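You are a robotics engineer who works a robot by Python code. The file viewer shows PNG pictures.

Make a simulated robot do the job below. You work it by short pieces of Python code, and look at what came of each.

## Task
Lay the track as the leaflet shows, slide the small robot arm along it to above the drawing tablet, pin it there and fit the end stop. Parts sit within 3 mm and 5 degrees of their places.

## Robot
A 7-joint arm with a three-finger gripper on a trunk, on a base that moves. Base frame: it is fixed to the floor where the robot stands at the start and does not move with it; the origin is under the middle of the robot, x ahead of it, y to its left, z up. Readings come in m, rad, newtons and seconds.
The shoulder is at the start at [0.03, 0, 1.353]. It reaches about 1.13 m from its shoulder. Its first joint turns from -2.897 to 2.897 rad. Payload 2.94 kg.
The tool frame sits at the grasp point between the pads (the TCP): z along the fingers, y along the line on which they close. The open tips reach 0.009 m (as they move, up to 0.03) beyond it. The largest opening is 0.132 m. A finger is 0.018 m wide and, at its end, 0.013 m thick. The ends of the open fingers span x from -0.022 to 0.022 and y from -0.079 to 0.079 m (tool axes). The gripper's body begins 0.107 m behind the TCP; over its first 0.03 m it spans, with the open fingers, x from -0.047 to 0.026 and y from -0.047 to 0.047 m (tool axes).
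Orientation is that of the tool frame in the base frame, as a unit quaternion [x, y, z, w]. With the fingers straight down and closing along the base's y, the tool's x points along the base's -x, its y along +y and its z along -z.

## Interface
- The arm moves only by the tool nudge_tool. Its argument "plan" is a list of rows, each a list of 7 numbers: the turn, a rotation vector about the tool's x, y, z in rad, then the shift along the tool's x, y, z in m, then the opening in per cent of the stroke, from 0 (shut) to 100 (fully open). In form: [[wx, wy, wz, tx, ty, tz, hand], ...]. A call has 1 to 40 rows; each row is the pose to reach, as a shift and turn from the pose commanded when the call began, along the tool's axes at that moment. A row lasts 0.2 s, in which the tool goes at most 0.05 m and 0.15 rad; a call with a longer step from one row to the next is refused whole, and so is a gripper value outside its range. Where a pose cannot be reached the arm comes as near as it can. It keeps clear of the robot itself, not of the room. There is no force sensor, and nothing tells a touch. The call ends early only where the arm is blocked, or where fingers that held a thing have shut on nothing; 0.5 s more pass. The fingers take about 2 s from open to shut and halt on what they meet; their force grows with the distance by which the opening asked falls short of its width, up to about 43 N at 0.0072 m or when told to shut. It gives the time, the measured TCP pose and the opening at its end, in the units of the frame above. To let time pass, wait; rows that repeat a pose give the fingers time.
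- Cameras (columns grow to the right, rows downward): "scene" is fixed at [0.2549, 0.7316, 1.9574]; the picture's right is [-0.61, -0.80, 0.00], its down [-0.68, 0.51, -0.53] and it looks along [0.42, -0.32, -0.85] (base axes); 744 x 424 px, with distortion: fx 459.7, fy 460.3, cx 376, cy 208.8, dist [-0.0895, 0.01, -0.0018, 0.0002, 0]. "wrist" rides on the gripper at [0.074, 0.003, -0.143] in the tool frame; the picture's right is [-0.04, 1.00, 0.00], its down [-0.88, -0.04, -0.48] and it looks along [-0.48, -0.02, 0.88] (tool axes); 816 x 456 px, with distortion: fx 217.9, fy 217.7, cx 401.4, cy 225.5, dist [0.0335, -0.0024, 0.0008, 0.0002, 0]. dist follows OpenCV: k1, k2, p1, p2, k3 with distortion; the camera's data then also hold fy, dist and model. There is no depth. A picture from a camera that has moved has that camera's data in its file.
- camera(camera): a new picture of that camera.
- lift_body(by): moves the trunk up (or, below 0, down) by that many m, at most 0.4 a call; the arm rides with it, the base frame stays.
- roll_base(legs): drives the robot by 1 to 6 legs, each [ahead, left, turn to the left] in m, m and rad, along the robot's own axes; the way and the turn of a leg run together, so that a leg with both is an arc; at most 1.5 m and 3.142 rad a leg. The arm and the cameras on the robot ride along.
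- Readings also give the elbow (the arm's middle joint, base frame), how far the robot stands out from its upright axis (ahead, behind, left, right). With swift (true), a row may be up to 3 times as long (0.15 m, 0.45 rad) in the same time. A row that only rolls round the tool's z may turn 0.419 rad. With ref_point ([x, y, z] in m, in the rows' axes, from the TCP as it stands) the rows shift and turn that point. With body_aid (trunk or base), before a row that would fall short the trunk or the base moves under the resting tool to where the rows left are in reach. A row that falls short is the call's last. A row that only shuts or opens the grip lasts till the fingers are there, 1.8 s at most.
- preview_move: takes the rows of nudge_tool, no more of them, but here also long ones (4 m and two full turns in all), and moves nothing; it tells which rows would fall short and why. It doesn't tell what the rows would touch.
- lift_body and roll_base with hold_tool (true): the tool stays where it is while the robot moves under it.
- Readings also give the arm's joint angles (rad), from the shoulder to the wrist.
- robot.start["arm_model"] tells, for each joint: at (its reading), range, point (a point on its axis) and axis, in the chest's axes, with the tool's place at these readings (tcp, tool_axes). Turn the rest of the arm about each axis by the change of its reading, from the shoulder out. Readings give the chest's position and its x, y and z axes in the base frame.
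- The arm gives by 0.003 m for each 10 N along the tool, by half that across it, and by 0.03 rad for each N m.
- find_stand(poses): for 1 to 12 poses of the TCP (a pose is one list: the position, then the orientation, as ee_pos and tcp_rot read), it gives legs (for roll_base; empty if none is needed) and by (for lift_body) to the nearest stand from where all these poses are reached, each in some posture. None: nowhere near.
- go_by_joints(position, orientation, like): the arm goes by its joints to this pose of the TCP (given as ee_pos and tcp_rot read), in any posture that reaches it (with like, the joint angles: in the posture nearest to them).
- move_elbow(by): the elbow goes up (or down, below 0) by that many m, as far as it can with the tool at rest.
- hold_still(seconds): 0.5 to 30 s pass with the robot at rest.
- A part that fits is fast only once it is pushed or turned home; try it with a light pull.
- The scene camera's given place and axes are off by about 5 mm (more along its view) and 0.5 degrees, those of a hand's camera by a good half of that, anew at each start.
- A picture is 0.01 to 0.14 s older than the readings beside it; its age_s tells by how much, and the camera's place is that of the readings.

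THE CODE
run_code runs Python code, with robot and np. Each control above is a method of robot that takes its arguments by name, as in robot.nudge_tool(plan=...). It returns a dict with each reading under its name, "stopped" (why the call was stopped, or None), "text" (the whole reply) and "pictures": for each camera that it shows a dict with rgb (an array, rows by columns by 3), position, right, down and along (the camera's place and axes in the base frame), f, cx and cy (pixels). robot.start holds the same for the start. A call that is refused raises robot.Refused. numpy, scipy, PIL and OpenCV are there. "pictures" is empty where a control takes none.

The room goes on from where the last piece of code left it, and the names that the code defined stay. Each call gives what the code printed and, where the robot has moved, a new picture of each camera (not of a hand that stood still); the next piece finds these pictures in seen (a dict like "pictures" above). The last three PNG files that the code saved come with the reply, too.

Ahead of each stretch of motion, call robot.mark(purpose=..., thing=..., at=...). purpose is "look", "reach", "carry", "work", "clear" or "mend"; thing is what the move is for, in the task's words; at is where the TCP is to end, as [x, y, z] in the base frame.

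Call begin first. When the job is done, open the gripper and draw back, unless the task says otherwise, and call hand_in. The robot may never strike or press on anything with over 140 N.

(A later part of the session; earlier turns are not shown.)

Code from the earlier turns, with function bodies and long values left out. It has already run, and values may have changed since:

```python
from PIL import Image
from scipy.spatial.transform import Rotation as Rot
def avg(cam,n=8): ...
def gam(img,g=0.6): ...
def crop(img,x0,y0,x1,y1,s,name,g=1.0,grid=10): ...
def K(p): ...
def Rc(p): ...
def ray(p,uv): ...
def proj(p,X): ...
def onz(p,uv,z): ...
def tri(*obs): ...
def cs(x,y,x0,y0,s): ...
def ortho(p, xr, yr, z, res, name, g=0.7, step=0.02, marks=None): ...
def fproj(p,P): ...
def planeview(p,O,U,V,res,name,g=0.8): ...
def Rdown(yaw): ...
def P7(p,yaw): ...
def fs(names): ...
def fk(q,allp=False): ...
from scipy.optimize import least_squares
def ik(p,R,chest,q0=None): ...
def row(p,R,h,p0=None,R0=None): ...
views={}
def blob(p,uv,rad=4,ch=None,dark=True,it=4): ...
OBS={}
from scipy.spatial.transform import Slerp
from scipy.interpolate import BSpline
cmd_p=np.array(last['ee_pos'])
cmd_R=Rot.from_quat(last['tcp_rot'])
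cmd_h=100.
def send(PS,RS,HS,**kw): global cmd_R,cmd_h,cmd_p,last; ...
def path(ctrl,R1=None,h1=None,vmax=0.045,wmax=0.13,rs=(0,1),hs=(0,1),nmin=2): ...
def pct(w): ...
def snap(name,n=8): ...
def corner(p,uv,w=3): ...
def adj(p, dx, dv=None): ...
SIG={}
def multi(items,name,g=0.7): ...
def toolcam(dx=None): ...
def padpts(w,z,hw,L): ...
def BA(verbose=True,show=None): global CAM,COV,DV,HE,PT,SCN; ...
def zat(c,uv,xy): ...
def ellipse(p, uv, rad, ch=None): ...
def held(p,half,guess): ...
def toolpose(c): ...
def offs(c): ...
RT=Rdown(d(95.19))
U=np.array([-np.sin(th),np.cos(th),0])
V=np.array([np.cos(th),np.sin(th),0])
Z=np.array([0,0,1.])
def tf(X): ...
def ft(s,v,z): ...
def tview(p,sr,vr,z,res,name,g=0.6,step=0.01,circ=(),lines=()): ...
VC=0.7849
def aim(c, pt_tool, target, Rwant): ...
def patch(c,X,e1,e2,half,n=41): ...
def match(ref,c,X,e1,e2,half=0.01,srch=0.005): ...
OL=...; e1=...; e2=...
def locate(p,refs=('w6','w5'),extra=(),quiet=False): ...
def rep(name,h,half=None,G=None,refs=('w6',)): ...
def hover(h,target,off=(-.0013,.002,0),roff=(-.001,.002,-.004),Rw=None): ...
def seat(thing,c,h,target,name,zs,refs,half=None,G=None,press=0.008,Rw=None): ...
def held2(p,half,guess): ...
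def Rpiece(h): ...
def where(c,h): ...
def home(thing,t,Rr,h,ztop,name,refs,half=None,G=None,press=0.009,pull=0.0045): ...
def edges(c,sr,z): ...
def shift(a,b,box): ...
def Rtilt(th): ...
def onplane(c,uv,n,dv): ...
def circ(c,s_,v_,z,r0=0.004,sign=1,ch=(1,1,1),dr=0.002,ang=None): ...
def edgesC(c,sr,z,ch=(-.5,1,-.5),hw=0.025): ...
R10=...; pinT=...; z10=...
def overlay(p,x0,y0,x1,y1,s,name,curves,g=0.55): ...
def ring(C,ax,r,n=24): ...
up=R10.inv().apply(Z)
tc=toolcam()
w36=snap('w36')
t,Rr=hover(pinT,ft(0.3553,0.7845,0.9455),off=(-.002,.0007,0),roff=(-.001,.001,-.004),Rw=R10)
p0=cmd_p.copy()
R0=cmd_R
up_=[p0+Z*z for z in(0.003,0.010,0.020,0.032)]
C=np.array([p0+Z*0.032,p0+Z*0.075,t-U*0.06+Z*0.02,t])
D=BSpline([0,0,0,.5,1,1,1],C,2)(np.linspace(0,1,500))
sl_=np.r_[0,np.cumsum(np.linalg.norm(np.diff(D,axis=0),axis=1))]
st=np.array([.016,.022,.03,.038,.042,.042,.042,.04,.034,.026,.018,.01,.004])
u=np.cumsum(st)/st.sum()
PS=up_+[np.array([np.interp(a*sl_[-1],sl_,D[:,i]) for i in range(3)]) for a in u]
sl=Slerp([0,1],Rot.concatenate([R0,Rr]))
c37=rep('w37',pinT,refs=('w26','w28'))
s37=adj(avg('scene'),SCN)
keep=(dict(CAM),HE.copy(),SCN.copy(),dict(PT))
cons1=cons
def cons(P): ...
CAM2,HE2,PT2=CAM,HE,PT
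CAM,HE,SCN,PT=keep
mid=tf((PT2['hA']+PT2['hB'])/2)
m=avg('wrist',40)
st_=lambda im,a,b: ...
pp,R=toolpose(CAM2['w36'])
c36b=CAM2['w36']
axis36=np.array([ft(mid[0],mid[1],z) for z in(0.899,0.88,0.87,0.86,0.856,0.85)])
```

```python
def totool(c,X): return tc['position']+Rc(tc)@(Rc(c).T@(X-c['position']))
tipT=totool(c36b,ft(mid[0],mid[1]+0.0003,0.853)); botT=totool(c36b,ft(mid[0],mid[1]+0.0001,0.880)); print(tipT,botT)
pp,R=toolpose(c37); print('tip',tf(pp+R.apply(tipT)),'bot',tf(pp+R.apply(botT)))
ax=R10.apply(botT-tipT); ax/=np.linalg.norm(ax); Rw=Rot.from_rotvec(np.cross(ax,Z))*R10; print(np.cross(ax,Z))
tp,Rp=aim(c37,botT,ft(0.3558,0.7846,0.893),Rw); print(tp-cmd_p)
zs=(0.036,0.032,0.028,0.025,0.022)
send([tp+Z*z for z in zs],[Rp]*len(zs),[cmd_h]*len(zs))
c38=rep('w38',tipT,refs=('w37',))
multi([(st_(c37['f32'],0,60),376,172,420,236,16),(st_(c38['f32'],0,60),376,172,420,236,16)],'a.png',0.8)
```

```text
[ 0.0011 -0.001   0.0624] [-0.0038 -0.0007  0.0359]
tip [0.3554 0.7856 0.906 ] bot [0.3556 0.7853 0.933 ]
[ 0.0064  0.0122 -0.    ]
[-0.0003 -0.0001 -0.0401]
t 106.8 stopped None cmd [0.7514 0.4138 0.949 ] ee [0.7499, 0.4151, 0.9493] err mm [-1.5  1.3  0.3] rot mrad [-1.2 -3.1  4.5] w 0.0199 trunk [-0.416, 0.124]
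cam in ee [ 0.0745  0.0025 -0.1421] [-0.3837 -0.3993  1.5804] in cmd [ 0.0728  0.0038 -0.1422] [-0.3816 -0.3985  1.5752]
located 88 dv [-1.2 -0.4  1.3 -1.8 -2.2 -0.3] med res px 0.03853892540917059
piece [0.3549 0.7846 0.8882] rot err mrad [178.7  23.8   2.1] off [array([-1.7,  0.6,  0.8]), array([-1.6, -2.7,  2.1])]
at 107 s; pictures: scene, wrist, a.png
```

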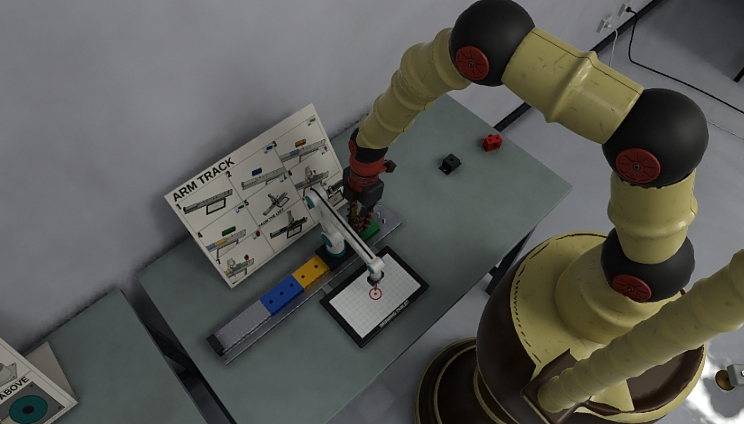

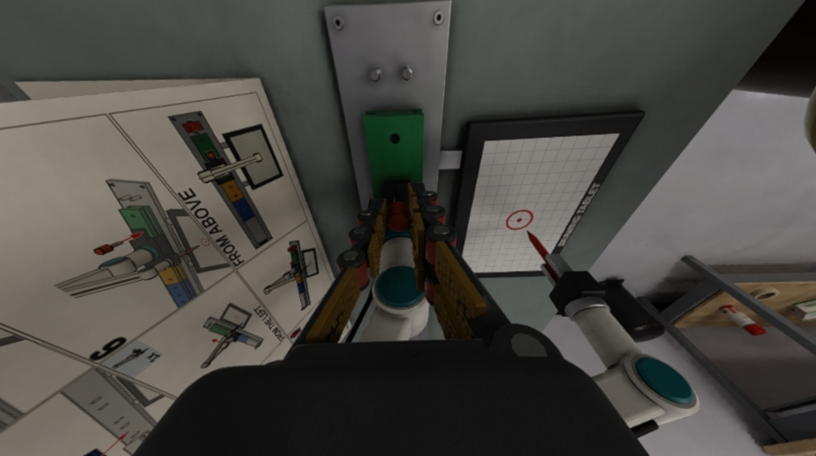

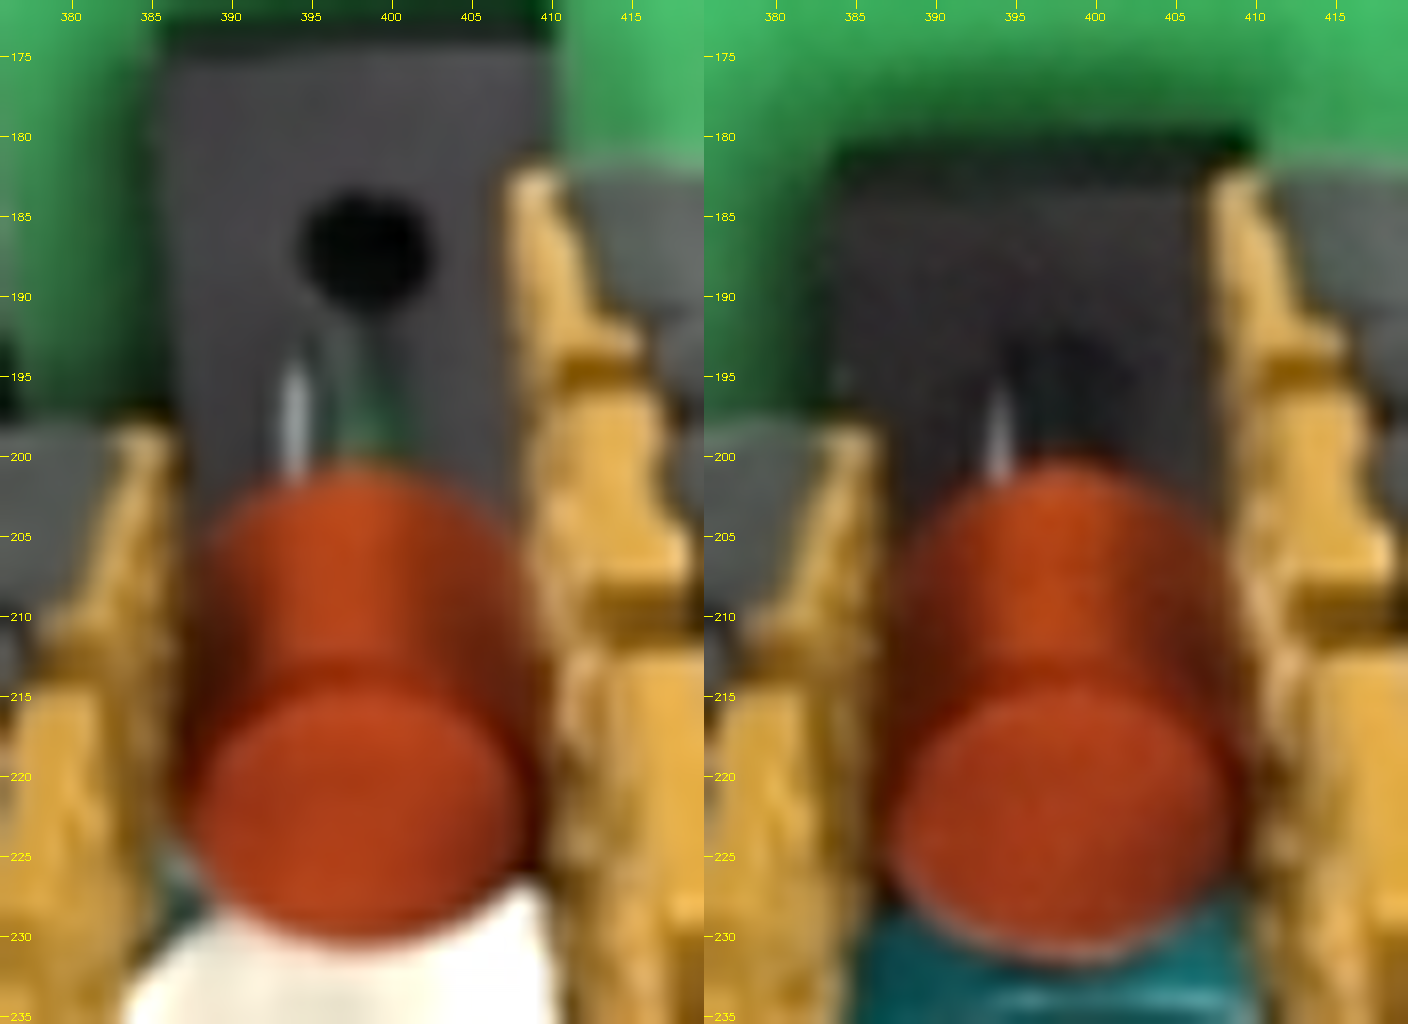

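```python
tp=tp+U*0.0004
zs=(0.019,0.015,0.011)
send([tp+Z*z for z in zs],[Rp]*len(zs),[cmd_h]*len(zs))
c=rep('w39a',botT,refs=('w37',)); pp,R=toolpose(c); zz=(pp+R.apply(botT))[2]
if zz<0.893+0.011+0.002: ok=home('pin',tp,Rp,botT,0.8932,'w39',('w37',),press=0.007,pull=0.0035)
cl=CAM[list(CAM)[-1]]
multi([(st_(c['f32'],0,60),376,172,420,236,16),(st_(cl['f32'],0,60),376,172,420,236,16)],'a.png',0.8)
```

```text
t 107.7 stopped None cmd [0.7513 0.4142 0.938 ] ee [0.7501, 0.4143, 0.9397] err mm [-1.2  0.1  1.7] rot mrad [-1.  -5.8  3. ] w 0.0199 trunk [-0.416, 0.124]
cam in ee [ 0.0735  0.0023 -0.141 ] [-0.3804 -0.3999  1.5782] in cmd [ 0.0727  0.004  -0.1427] [-0.3759 -0.4017  1.5733]
located 83 dv [-1.8 -0.3  1.4 -1.4 -0.7 -0.6] med res px 0.03831226515991659
piece [0.3553 0.7846 0.9047] rot err mrad [178.   19.3   1.8] off [array([-1.8,  0.6,  1.3]), array([-2.2, -7.2,  1.4])]
t 108.8 stopped None cmd [0.7513 0.4142 0.92  ] ee [0.7498, 0.4148, 0.9274] err mm [-1.5  0.6  7.4] rot mrad [ 0.2 -4.2  1.6] w 0.0199 trunk [-0.416, 0.124]
cam in ee [ 0.0745  0.0024 -0.1421] [-0.3822 -0.4031  1.5778] in cmd [ 0.0724  0.0043 -0.1492] [-0.3795 -0.4054  1.5746]
located 76 dv [-1.5 -0.3  0.2 -1.3 -1.3  1. ] med res px 0.059784409873969935
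piece [0.3552 0.7846 0.8926] rot err mrad [182.6  19.7   1.6] off [array([-1.7,  0.3,  7.2]), array([ 2.3, -6.8,  1.2])]
t 109.8 stopped None cmd [0.7513 0.4142 0.9305] ee [0.75, 0.4141, 0.9305] err mm [-1.3 -0.1  0. ] rot mrad [-1.1 -5.6  1.5] w 0.0199 trunk [-0.416, 0.124]
cam in ee [ 0.0739  0.0031 -0.1435] [-0.3813 -0.3995  1.5774] in cmd [ 0.0736  0.005  -0.1435] [-0.3764 -0.4016  1.574 ]
located 75 dv [-1.2  0.5  0.4 -0.3 -2.4 -0.5] med res px 0.052190689870002416
piece [0.3553 0.7845 0.897 ] rot err mrad [179.2  18.2   1.5] off [array([-1.9,  0.5,  1.1]), array([-1. , -8.3,  1. ])]
at 110 s; pictures: scene, wrist, a.png
```

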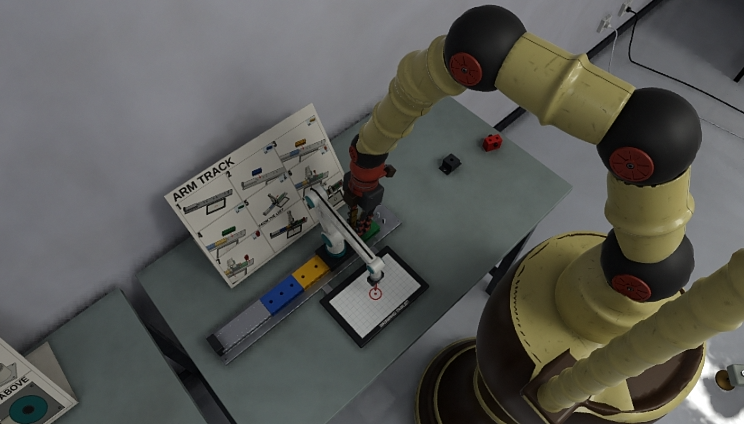

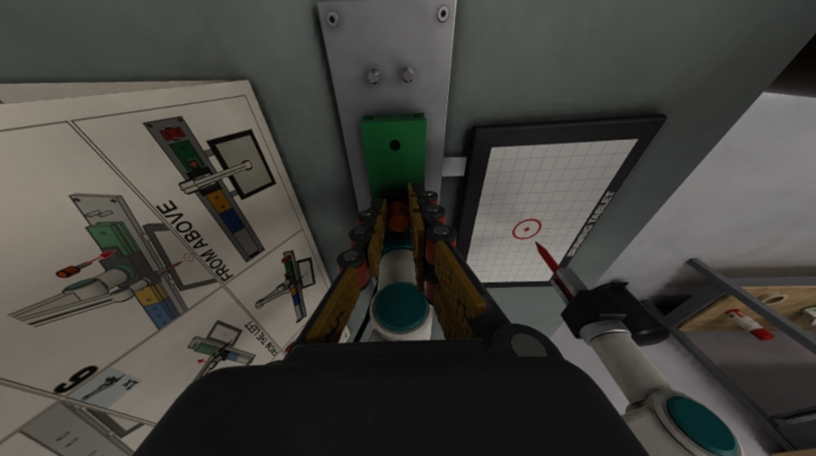

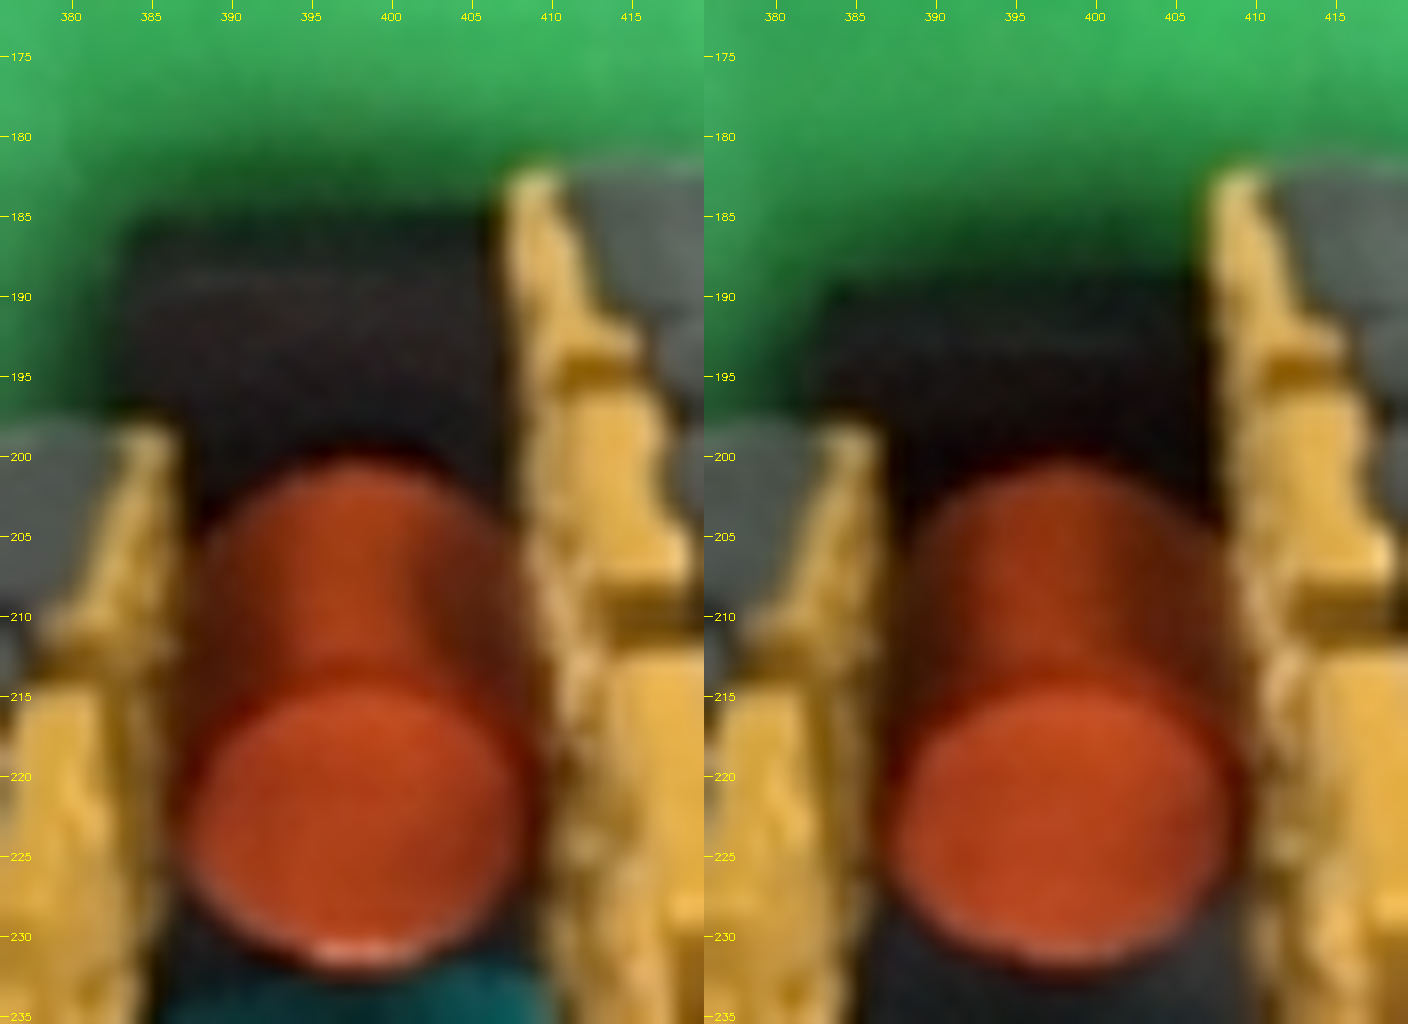

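```python
zs=(0.0,-0.004,-0.006,-0.002)
send([tp+Z*z for z in zs],[Rp]*len(zs),[cmd_h]*len(zs))
c=rep('w40',botT,refs=('w37',))
robot.mark(purpose='clear',thing='pin',at=(tp+Z*0.04).tolist())
send([cmd_p+Z*0.001],[Rp],[pct(0.04)])
c41=rep('w41',botT,refs=('w37',))
gr=(PT['r0']+PT['r1'])/2; redT=np.array([0,-.0004,0.006]); yr=np.arctan2(*(PT['r0']-PT['r1'])[[1,0]])-np.pi/2; print(gr,np.degrees(yr))
t,Rr=hover(redT,gr,off=(-.002,.0012,0),roff=(0,.003,-.002),Rw=Rdown(yr))
robot.mark(purpose='reach',thing='end stop',at=t.tolist())
send(*path([cmd_p-z10*0.055,ft(0.25,0.785,0.99),t+[0,0.04,0.085],t+Z*0.04],Rr,pct(0.072),rs=(0.17,0.96),hs=(0.15,0.8)))
w42=snap('w42'); s42=adj(avg('scene'),SCN); c42=adj(w42,HE)
for k in('r0','r1'):
    uv=blob(w42,proj(c42,PT[k]),6.5,ch=[1,0,0]); print(k,uv-proj(c42,PT[k]),onz(c42,uv,PT[k][2]),PT[k])
crop(c41['f32'],340,120,460,260,7,'a.png',0.45)
crop(w42['f32'],330,140,470,260,7,'b.png',0.6)
```

```text
t 110.8 stopped None cmd [0.7513 0.4142 0.925 ] ee [0.7511, 0.4149, 0.9256] err mm [-0.2  0.7  0.6] rot mrad [ 0.1 -1.4  1.9] w 0.0199 trunk [-0.416, 0.124]
cam in ee [ 0.0744  0.003  -0.1435] [-0.3832 -0.4014  1.5773] in cmd [ 0.0736  0.0032 -0.144 ] [-0.3827 -0.4016  1.575 ]
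located 79 dv [-2.  -0.3  0.7 -0.7 -2.7  0.3] med res px 0.05789182692457473
piece [0.3551 0.7846 0.8926] rot err mrad [182.4  22.4   2.2] off [array([-1.6,  0.1,  2.2]), array([ 2.2, -4.2,  2. ])]
t 111.6 stopped None cmd [0.7513 0.4142 0.926 ] ee [0.7486, 0.4145, 0.926] err mm [-2.7  0.3  0. ] rot mrad [-7.3  5.4  2.6] w 0.0406 trunk [-0.416, 0.124]
cam in ee [ 0.0747  0.0015 -0.1423] [-0.3823 -0.4001  1.5779] in cmd [ 0.0732  0.0032 -0.1427] [-0.382  -0.3896  1.5791]
located 68 dv [-2.2 -0.   0.7 -0.4 -2.8 -0.3] med res px 0.05218693728376422
piece [0.3547 0.7832 0.8916] rot err mrad [173.9  29.3   1.2] off [array([-2.7, -0. ,  0.3]), array([-6.3,  2.8,  1.8])]
[ 0.7623 -0.1065  0.8861] -16.674910577718833
t 118.1 stopped None cmd [ 0.7645 -0.1073  0.9321] ee [0.7618, -0.1078, 0.9327] err mm [-2.7 -0.5  0.6] rot mrad [2.3 4.7 2.1] w 0.0717 trunk [-0.416, 0.124]
cam in ee [ 0.0741  0.0054 -0.142 ] [-0.3815 -0.3985  1.5797] in cmd [ 0.0758  0.0039 -0.143 ] [-0.3783 -0.3934  1.5785]
r0 [ 0.7035 -0.486 ] [ 0.7655 -0.0943  0.8861] [ 0.7658 -0.095   0.8861]
r1 [ 0.6491 -0.4075] [ 0.7587 -0.1173  0.8861] [ 0.7589 -0.118   0.8861]
at 118 s; pictures: scene, wrist, a.png, b.png
```

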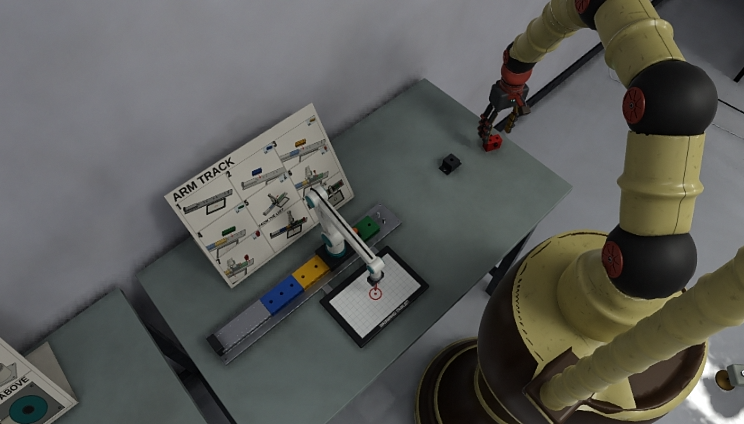

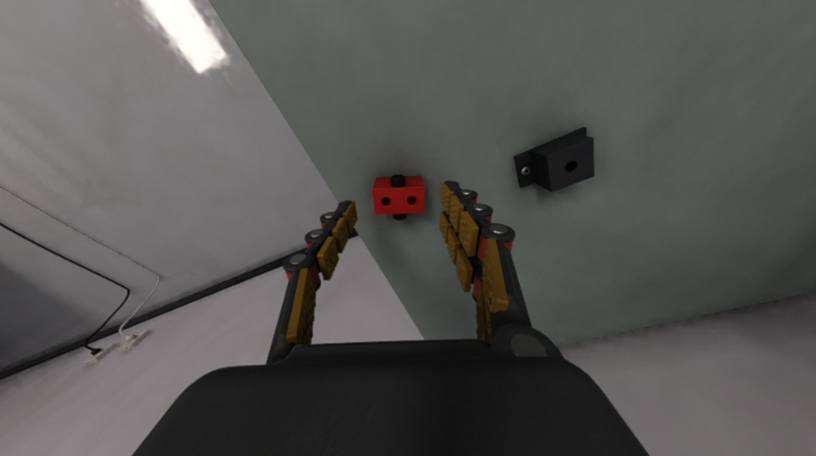

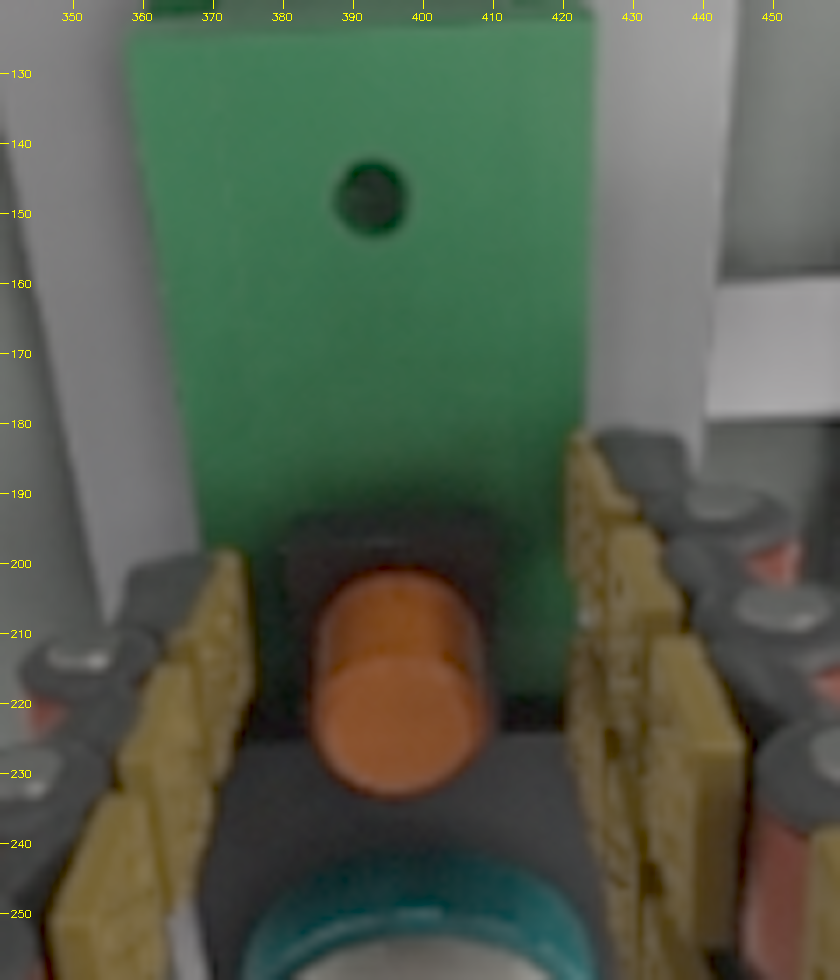

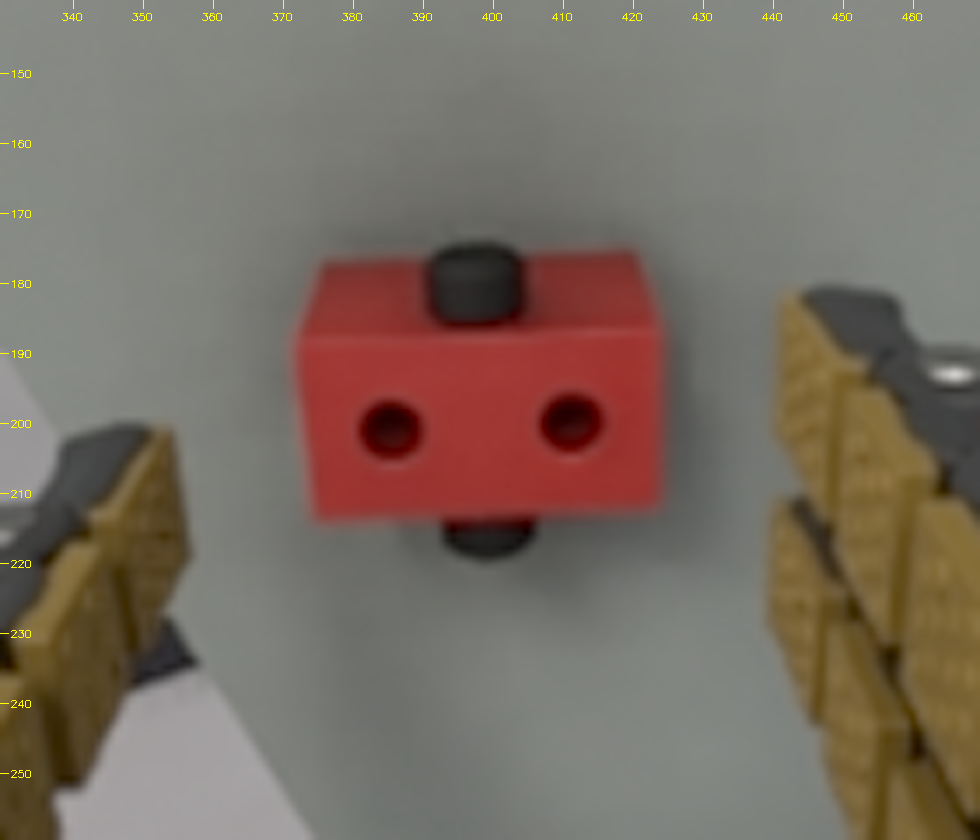

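```python
uvs=[ellipse(w42,blob(w42,proj(c42,PT[k]),6.5,ch=[1,0,0]),7,ch=[1,0,0])[0] for k in('r0','r1')]; Pr=onz(c42,uvs,0.8861); yr=np.arctan2(*(Pr[0]-Pr[1])[[1,0]])-np.pi/2
OBS[('w42','r0')],OBS[('w42','r1')]=uvs
tr,Rr=aim(c42,redT,Pr.mean(0),Rdown(yr)); print(tr-cmd_p,np.degrees(yr),np.linalg.norm(Pr[0]-Pr[1]))
a,b,h=path([tr],Rr,vmax=0.02)
send(a+[tr],b+[Rr],h+[pct(0.034)])
w43=snap('w43'); c43=adj(w43,HE)
def heldred(p):
    uv=np.array([ellipse(p,blob(p,g,7.5,ch=[1,0,0]),8.5,ch=[1,0,0])[0] for g in fproj(tc,[redT+[0,.012,0],redT-[0,.012,0]])])
    def f(x):
        u=np.array([-np.sin(x[3]),np.cos(x[3]),0]); return (fproj(tc,[x[:3]+.012*u,x[:3]-.012*u])-uv).ravel()
    s=least_squares(f,np.r_[redT,0],x_scale=1e-3); print('red held',(s.x[:3]*1e3).round(2),np.degrees(s.x[3]).round(2),uv.round(2).tolist()); return np.r_[s.x,0],uv
hr,uvr=heldred(w43)
print('by height',totool(c43,onz(c43,uvr,0.8861).mean(0)), 'tilt',(toolpose(c43)[1]*Rdown(yr).inv()).as_rotvec())
crop(w43['f32'],330,150,470,280,7,'b.png',0.6)
```

```text
[ 0.0002  0.0004 -0.0399] -16.511461525274616 0.024033004489163495
t 120.2 stopped None cmd [ 0.7647 -0.107   0.8922] ee [0.7614, -0.1064, 0.8903] err mm [-3.3  0.6 -1.9] rot mrad [-1.1  3.2  1.6] w 0.0478 trunk [-0.416, 0.124]
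cam in ee [ 0.0739  0.0036 -0.1436] [-0.3852 -0.4029  1.5793] in cmd [ 0.0769  0.0034 -0.1419] [-0.3818 -0.4019  1.5776]
red held [-0.07 -0.52  4.58] 0.04 [[412.81, 219.88], [381.48, 221.09]]
by height [-0.0005 -0.0006  0.0055] tilt [-0.0052 -0.0063 -0.0009]
at 120 s; pictures: scene, wrist, b.png
```

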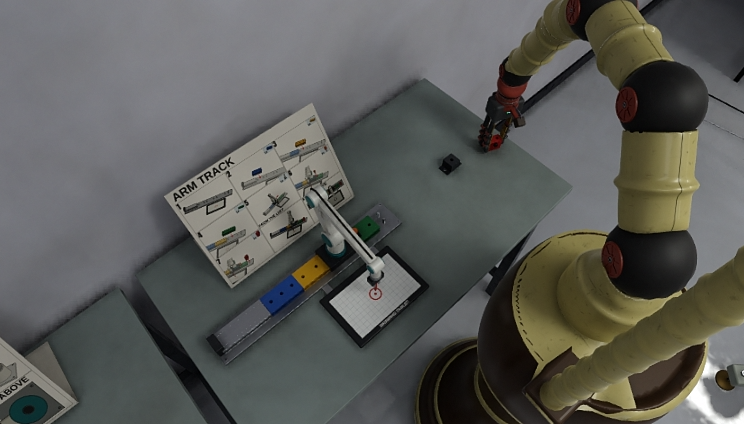

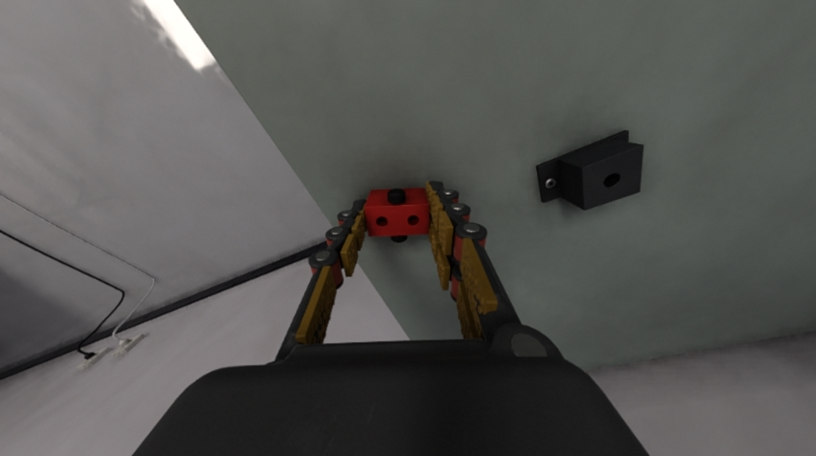

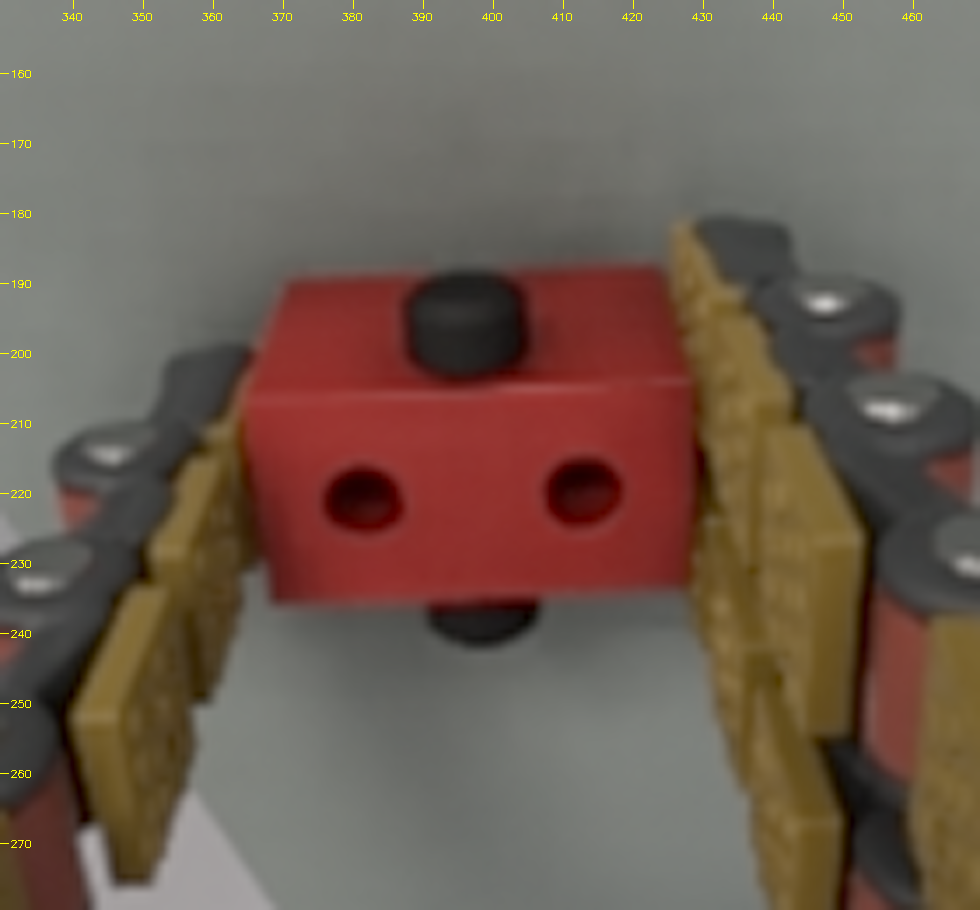

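```python
hr[:3]=[-0.0002,-0.00055,0.0049]
t,Rr=hover(hr,ft(0.2597,0.7848,0.925),off=(-.002,.0007,0.0003),roff=(-.002,.001,-.002))
robot.mark(purpose='carry',thing='end stop',at=(t-Z*0.028).tolist())
send(*path([cmd_p+Z*0.085,t-U*0.04+Z*0.05,t],Rr,rs=(0.06,0.94)))
c44=rep('w44',hr,refs=('w26','w37')); heldred(views['w44'])
def scr(c): return [(1e3*tf(onz(c,blob(c,proj(c,PT2[k]),3.2),0.861))[:2]).round(2) for k in('sA','sB')]
for n in('w26','w37','w38','w41','w44'): print(n,scr(CAM[n]),(circ(CAM[n],0.3037,0.7847,0.883)*1e3).round(2) if n!='w26' else '')
ims=[tview(CAM[n],(0.245,0.275),(0.76,0.81),0.877,0.00009,None,0.7,0.005,circ=[(0.2597,0.7848+a,0.005) for a in(-.012,.012)])[3] for n in('w26','w37','w41','w10')]
Image.fromarray(np.hstack(ims)).save('a.png')
crop(c44['f32'],320,120,480,290,6,'b.png',0.6)
```

```text
t 126.1 stopped None cmd [0.7596 0.3287 0.9296] ee [0.7584, 0.3305, 0.9297] err mm [-1.2  1.8  0.1] rot mrad [-2.3  6.7 -2. ] w 0.0478 trunk [-0.416, 0.124]
cam in ee [ 0.074   0.0033 -0.1416] [-0.382  -0.4011  1.5781] in cmd [ 0.0719  0.0035 -0.1418] [-0.3856 -0.3951  1.582 ]
located 35 dv [-1.8 -0.8  2.3 -2.  -3.1 -0.6] med res px 0.07413405272453133
piece [0.26   0.7845 0.926 ] rot err mrad [-0.3  2.  -1.5] off [array([-2.3,  1. ,  1.3]), array([-2.3,  3. , -3.5])]
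red held [-0.34 -0.46  4.98] 0.05 [[412.86, 219.96], [381.63, 221.16]]
w26 [array([229.12, 749.1 ]), array([229.12, 821.46])] 
w37 [array([229.16, 748.92]), array([229.14, 821.4 ])] [303.74 784.65   4.29]
w38 [array([229.22, 748.87]), array([229.22, 821.26])] [303.73 784.6    4.27]
w41 [array([229.26, 748.8 ]), array([229.11, 821.27])] [303.61 784.48   4.31]
w44 [array([229.14, 748.71]), array([229.14, 821.3 ])] [303.04 784.69   4.93]
at 126 s; pictures: scene, wrist, a.png, b.png
```

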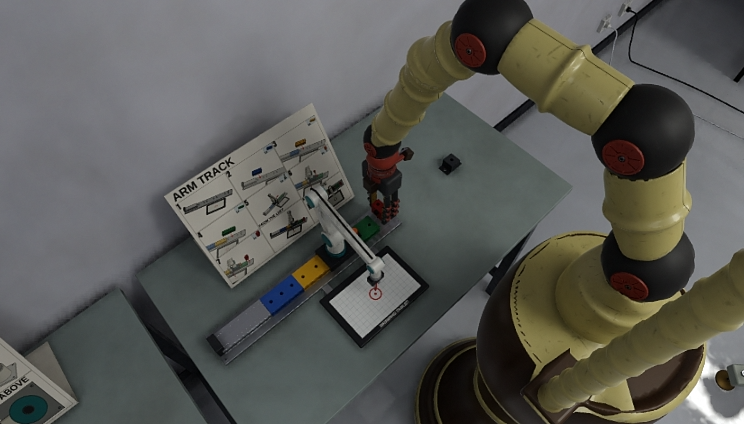

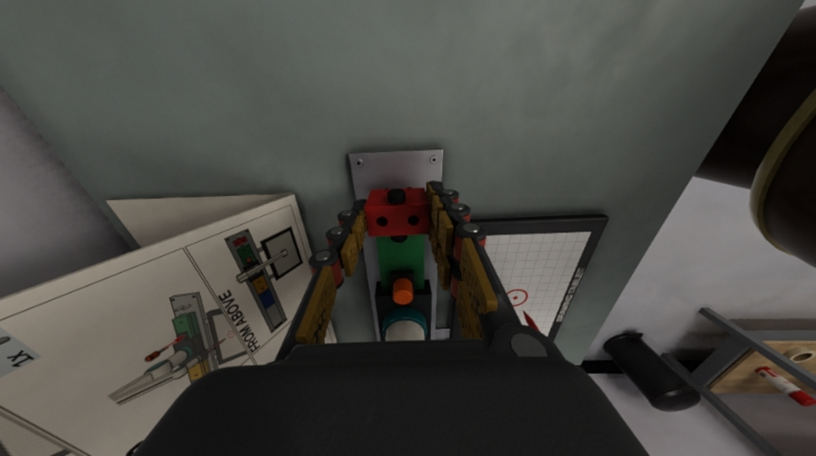

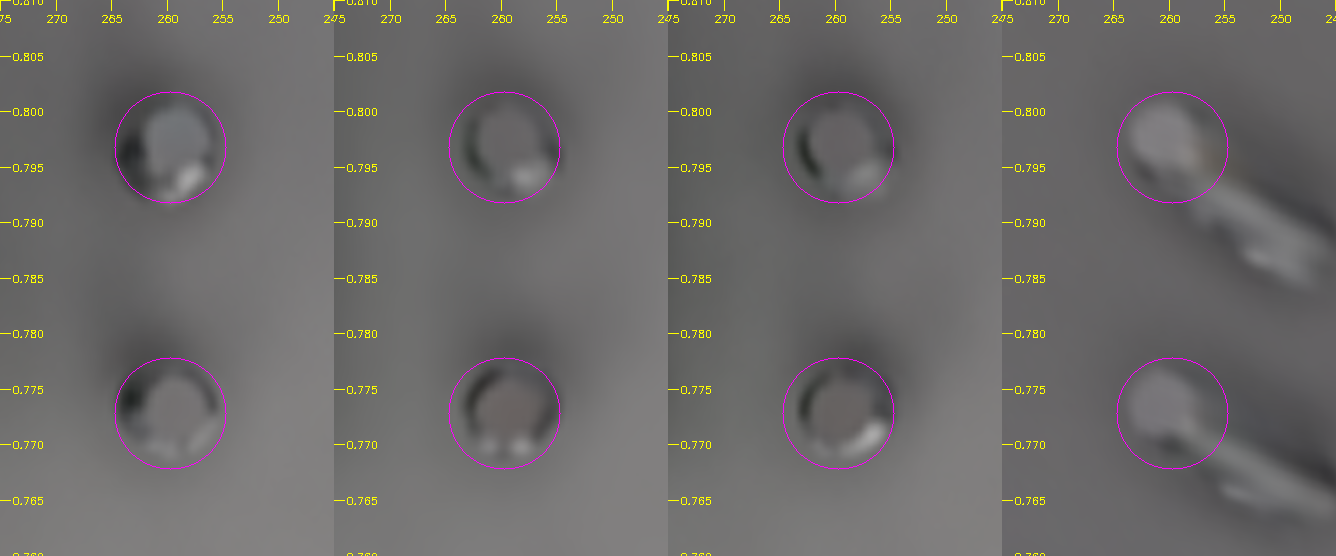

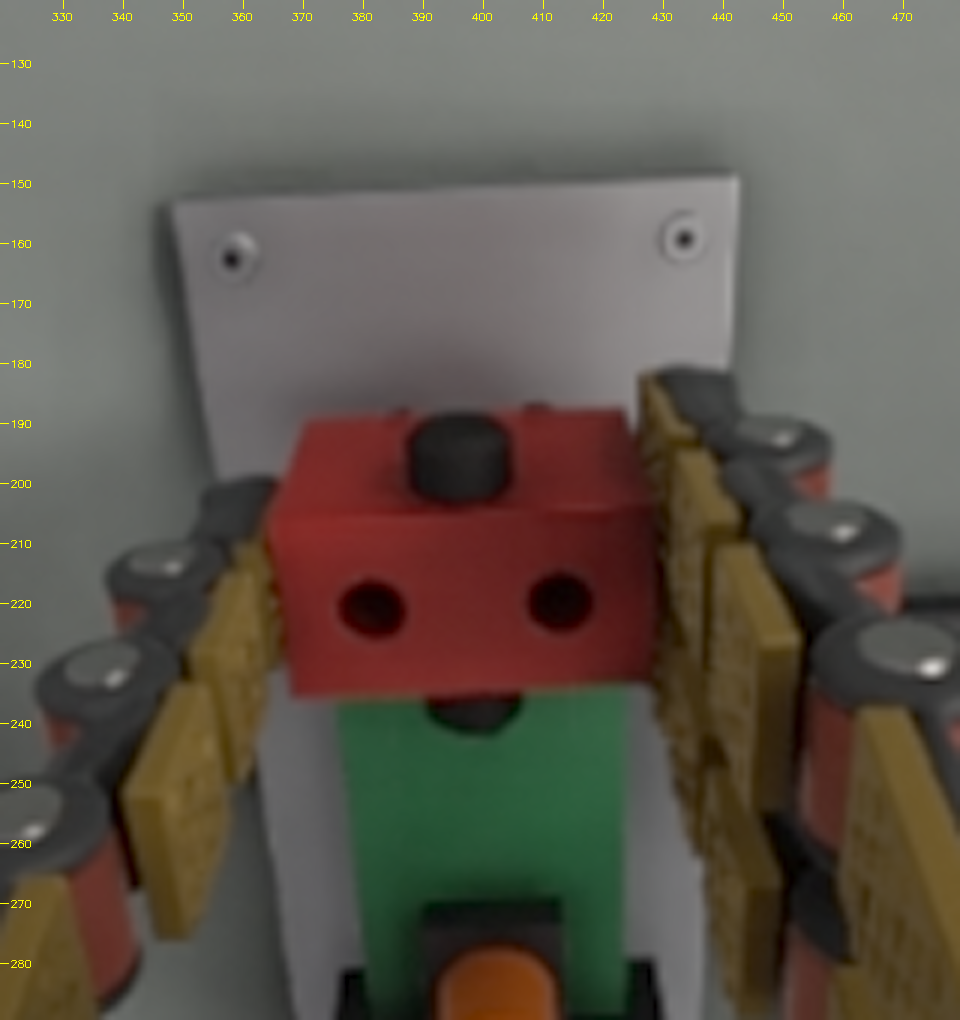

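```python
tr,Rr=aim(c44,hr[:3],ft(0.2594,0.7849,0.897),RT)
zs=(0.026,0.022,0.018,0.014)
send([tr+Z*z for z in zs],[Rr]*len(zs),[cmd_h]*len(zs))
c=rep('w45a',hr,refs=('w44',)); pp,R=toolpose(c); zz=(pp+R.apply(hr[:3]))[2]; h_,uv=heldred(views['w45a'])
if zz<0.897+0.014+0.002 and np.abs(uv-uvr).max()<0.7: ok=home('end stop',tr,Rr,hr,0.8972,'w45',('w44',),press=0.008,pull=0.0035); heldred(views[list(views)[-1]])
cl=CAM[list(CAM)[-1]]; crop(cl['f32'],320,120,480,320,5,'b.png',0.6)
```

```text
t 127.5 stopped None cmd [0.76   0.3281 0.9146] ee [0.7578, 0.3285, 0.915] err mm [-2.2  0.4  0.4] rot mrad [ 0.6  0.3 -2.1] w 0.0478 trunk [-0.416, 0.124]
cam in ee [ 0.0742  0.0027 -0.1412] [-0.3783 -0.3997  1.5797] in cmd [ 0.0737  0.005  -0.1416] [-0.3787 -0.4005  1.5818]
located 33 dv [-1.7  0.6  2.9 -1.1  0.4 -1. ] med res px 0.04450676021718891
piece [0.259  0.7844 0.9113] rot err mrad [ 0.5 -4.2 -2. ] off [array([-2.8,  0.5,  1.6]), array([-1.8, -1.2, -5.5])]
red held [-0.4  -0.49  5.09] 0.0 [[412.81, 219.96], [381.6, 221.18]]
t 128.6 stopped None cmd [0.76   0.3281 0.8926] ee [0.7585, 0.3284, 0.9017] err mm [-1.5  0.3  9.1] rot mrad [ 2.   1.7 -2.1] w 0.0478 trunk [-0.416, 0.124]
cam in ee [ 0.0725  0.0036 -0.142 ] [-0.3812 -0.4003  1.5792] in cmd [ 0.0723  0.0049 -0.151 ] [-0.3838 -0.4013  1.5813]
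located 28 dv [-1.5 -0.7  1.1 -2.4 -2.8 -1.2] med res px 0.050966113921163014
piece [0.2593 0.7845 0.8971] rot err mrad [ 2.7 -4.5 -1.6] off [array([-2.7,  0.9,  9.4]), array([ 0.4, -1.5, -5. ])]
t 129.7 stopped None cmd [0.76   0.3281 0.9041] ee [0.7575, 0.3285, 0.9052] err mm [-2.5  0.4  1.1] rot mrad [-0.8  1.6 -3.5] w 0.0478 trunk [-0.416, 0.124]
cam in ee [ 0.0735  0.0022 -0.1414] [-0.3831 -0.399   1.5775] in cmd [ 0.0727  0.0046 -0.1426] [-0.3833 -0.3981  1.5813]
located 31 dv [-1.3 -0.3  1.4 -2.9 -2.7 -1.9] med res px 0.05873301198099057
piece [0.2589 0.7848 0.9003] rot err mrad [-0.2 -2.9 -1.6] off [array([-2.3,  0.5,  1.1]), array([-2.5,  0. , -5. ])]
red held [-0.38 -0.46  5.08] 0.05 [[412.85, 219.95], [381.63, 221.15]]
at 130 s; pictures: scene, wrist, b.png
```

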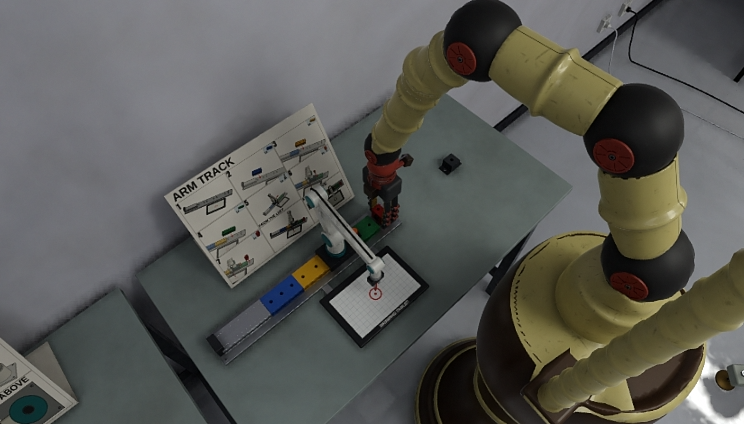

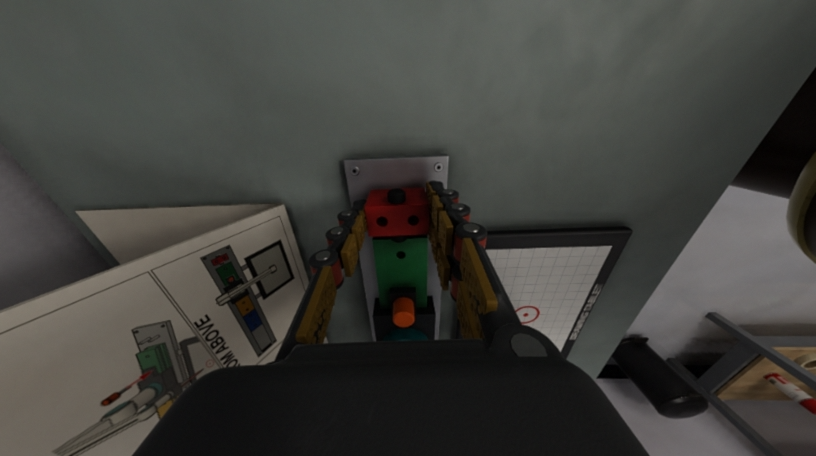

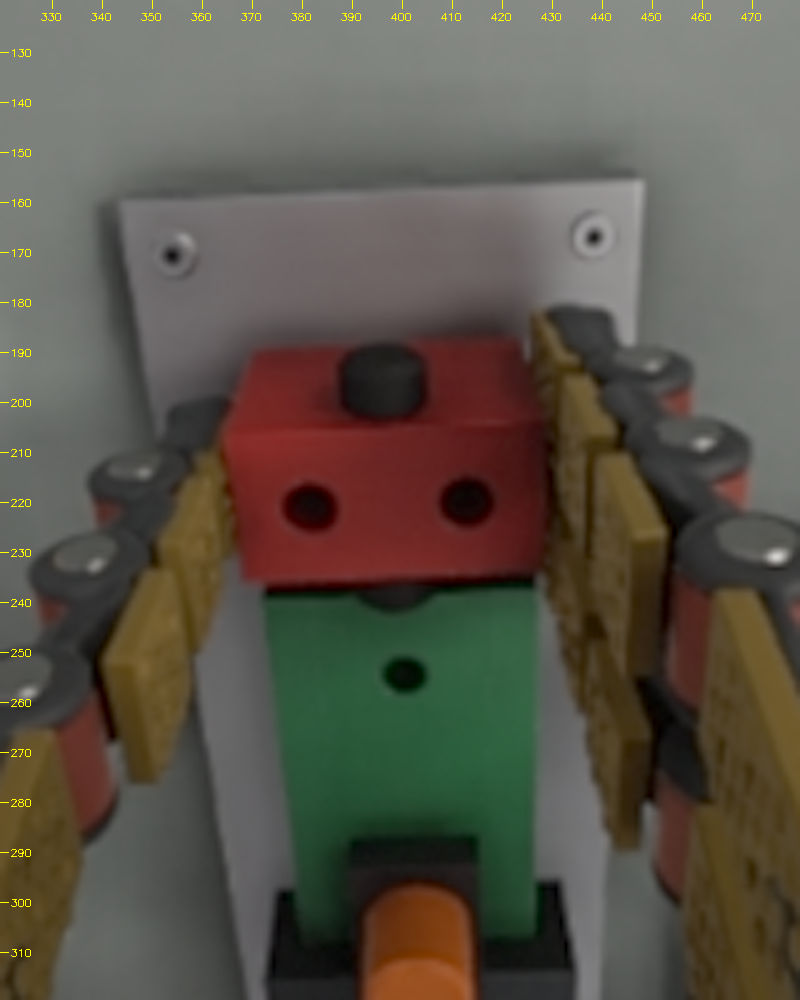

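```python
zs=(0.0,-0.005,-0.007,-0.002)
send([tr+Z*z for z in zs],[Rr]*len(zs),[cmd_h]*len(zs))
c=rep('w46',hr,refs=('w44',))
end=ft(0.19,0.775,1.02)
robot.mark(purpose='clear',thing='end stop',at=end.tolist())
send([cmd_p+Z*0.001],[Rr],[pct(0.072)])
send(*path([cmd_p+Z*0.075,end],None,100,hs=(0.35,1)))
c47=rep('w47',hr,refs=('w44','w37')); s47=adj(avg('scene',12),SCN)
print('stop holes',[(circ(c47,0.2594,0.785+a,0.897,ch=(1,0,0))*1e3).round(1) for a in(-.012,.012)])
print('green',(circ(c47,0.3037,0.7847,0.883)*1e3).round(1))
print('scene holes',[(1e3*tf(onz(s47,blob(s47,proj(s47,ft(0.5962+a,VC,.883)),2.7),.883))[:2]).round(1).tolist() for a in(.032,0,-.032,-.068,-.11,-.2925)])
overlay(c47,340,170,520,330,7,'a.png',[fproj(c47,ring(ft(0.3556,0.7846,0.912),Z,0.01)),fproj(c47,[PT['T']+Z*z for z in np.linspace(0,0.02,5)])],0.6)
crop(s47['f32'],190,160,450,380,5,'b.png',0.65)
```

```text
t 130.6 stopped None cmd [0.76   0.3281 0.8986] ee [0.7585, 0.3296, 0.9014] err mm [-1.5  1.5  2.8] rot mrad [ 0.6  0.3 -3.4] w 0.0478 trunk [-0.416, 0.124]
cam in ee [ 0.0755  0.0025 -0.1422] [-0.3825 -0.3985  1.5787] in cmd [ 0.0739  0.004  -0.145 ] [-0.3827 -0.3997  1.582 ]
located 28 dv [-2.3  0.8  1.1 -0.5 -3.1 -0.8] med res px 0.05050171754830046
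piece [0.2593 0.7848 0.8971] rot err mrad [ 2.9 -4.5 -1.5] off [array([-2.4,  0.9,  3.4]), array([ 0.6, -1.5, -5. ])]
t 131.8 stopped None cmd [0.76   0.3281 0.8996] ee [0.7583, 0.3287, 0.899] err mm [-1.7  0.6 -0.6] rot mrad [ 0.6  0.3 -3.4] w 0.0725 trunk [-0.416, 0.124]
t 133.5 stopped None cmd [0.7546 0.2593 1.02  ] ee [0.7539, 0.2615, 1.0205] err mm [-0.7  2.2  0.5] rot mrad [-2.3  3.  -2.1] w 0.1321 trunk [-0.416, 0.124]
cam in ee [ 0.0744  0.0032 -0.143 ] [-0.3828 -0.3966  1.5777] in cmd [ 0.0719  0.0035 -0.1437] [-0.3833 -0.3931  1.5808]
located 37 dv [-0.3  0.1  0.9 -1.  -1.4  0.1] med res px 0.060952543806280346
piece [0.1919 0.7746 1.0166] rot err mrad [-1.6  0.9  2.1] off [array([-1.1,  1.6,  1.5]), array([-3.9,  3.8, -1.4])]
stop holes [array([259.4, 773.3,   3.9]), array([259.4, 797.4,   3.9])]
green [303.6 784.7   3.9]
scene holes [[627.7, 785.3], [595.8, 785.1], [563.6, 785.4], [528.3, 784.9], [485.7, 784.7], [303.6, 784.0]]
at 133 s; pictures: scene, wrist, a.png, b.png
```

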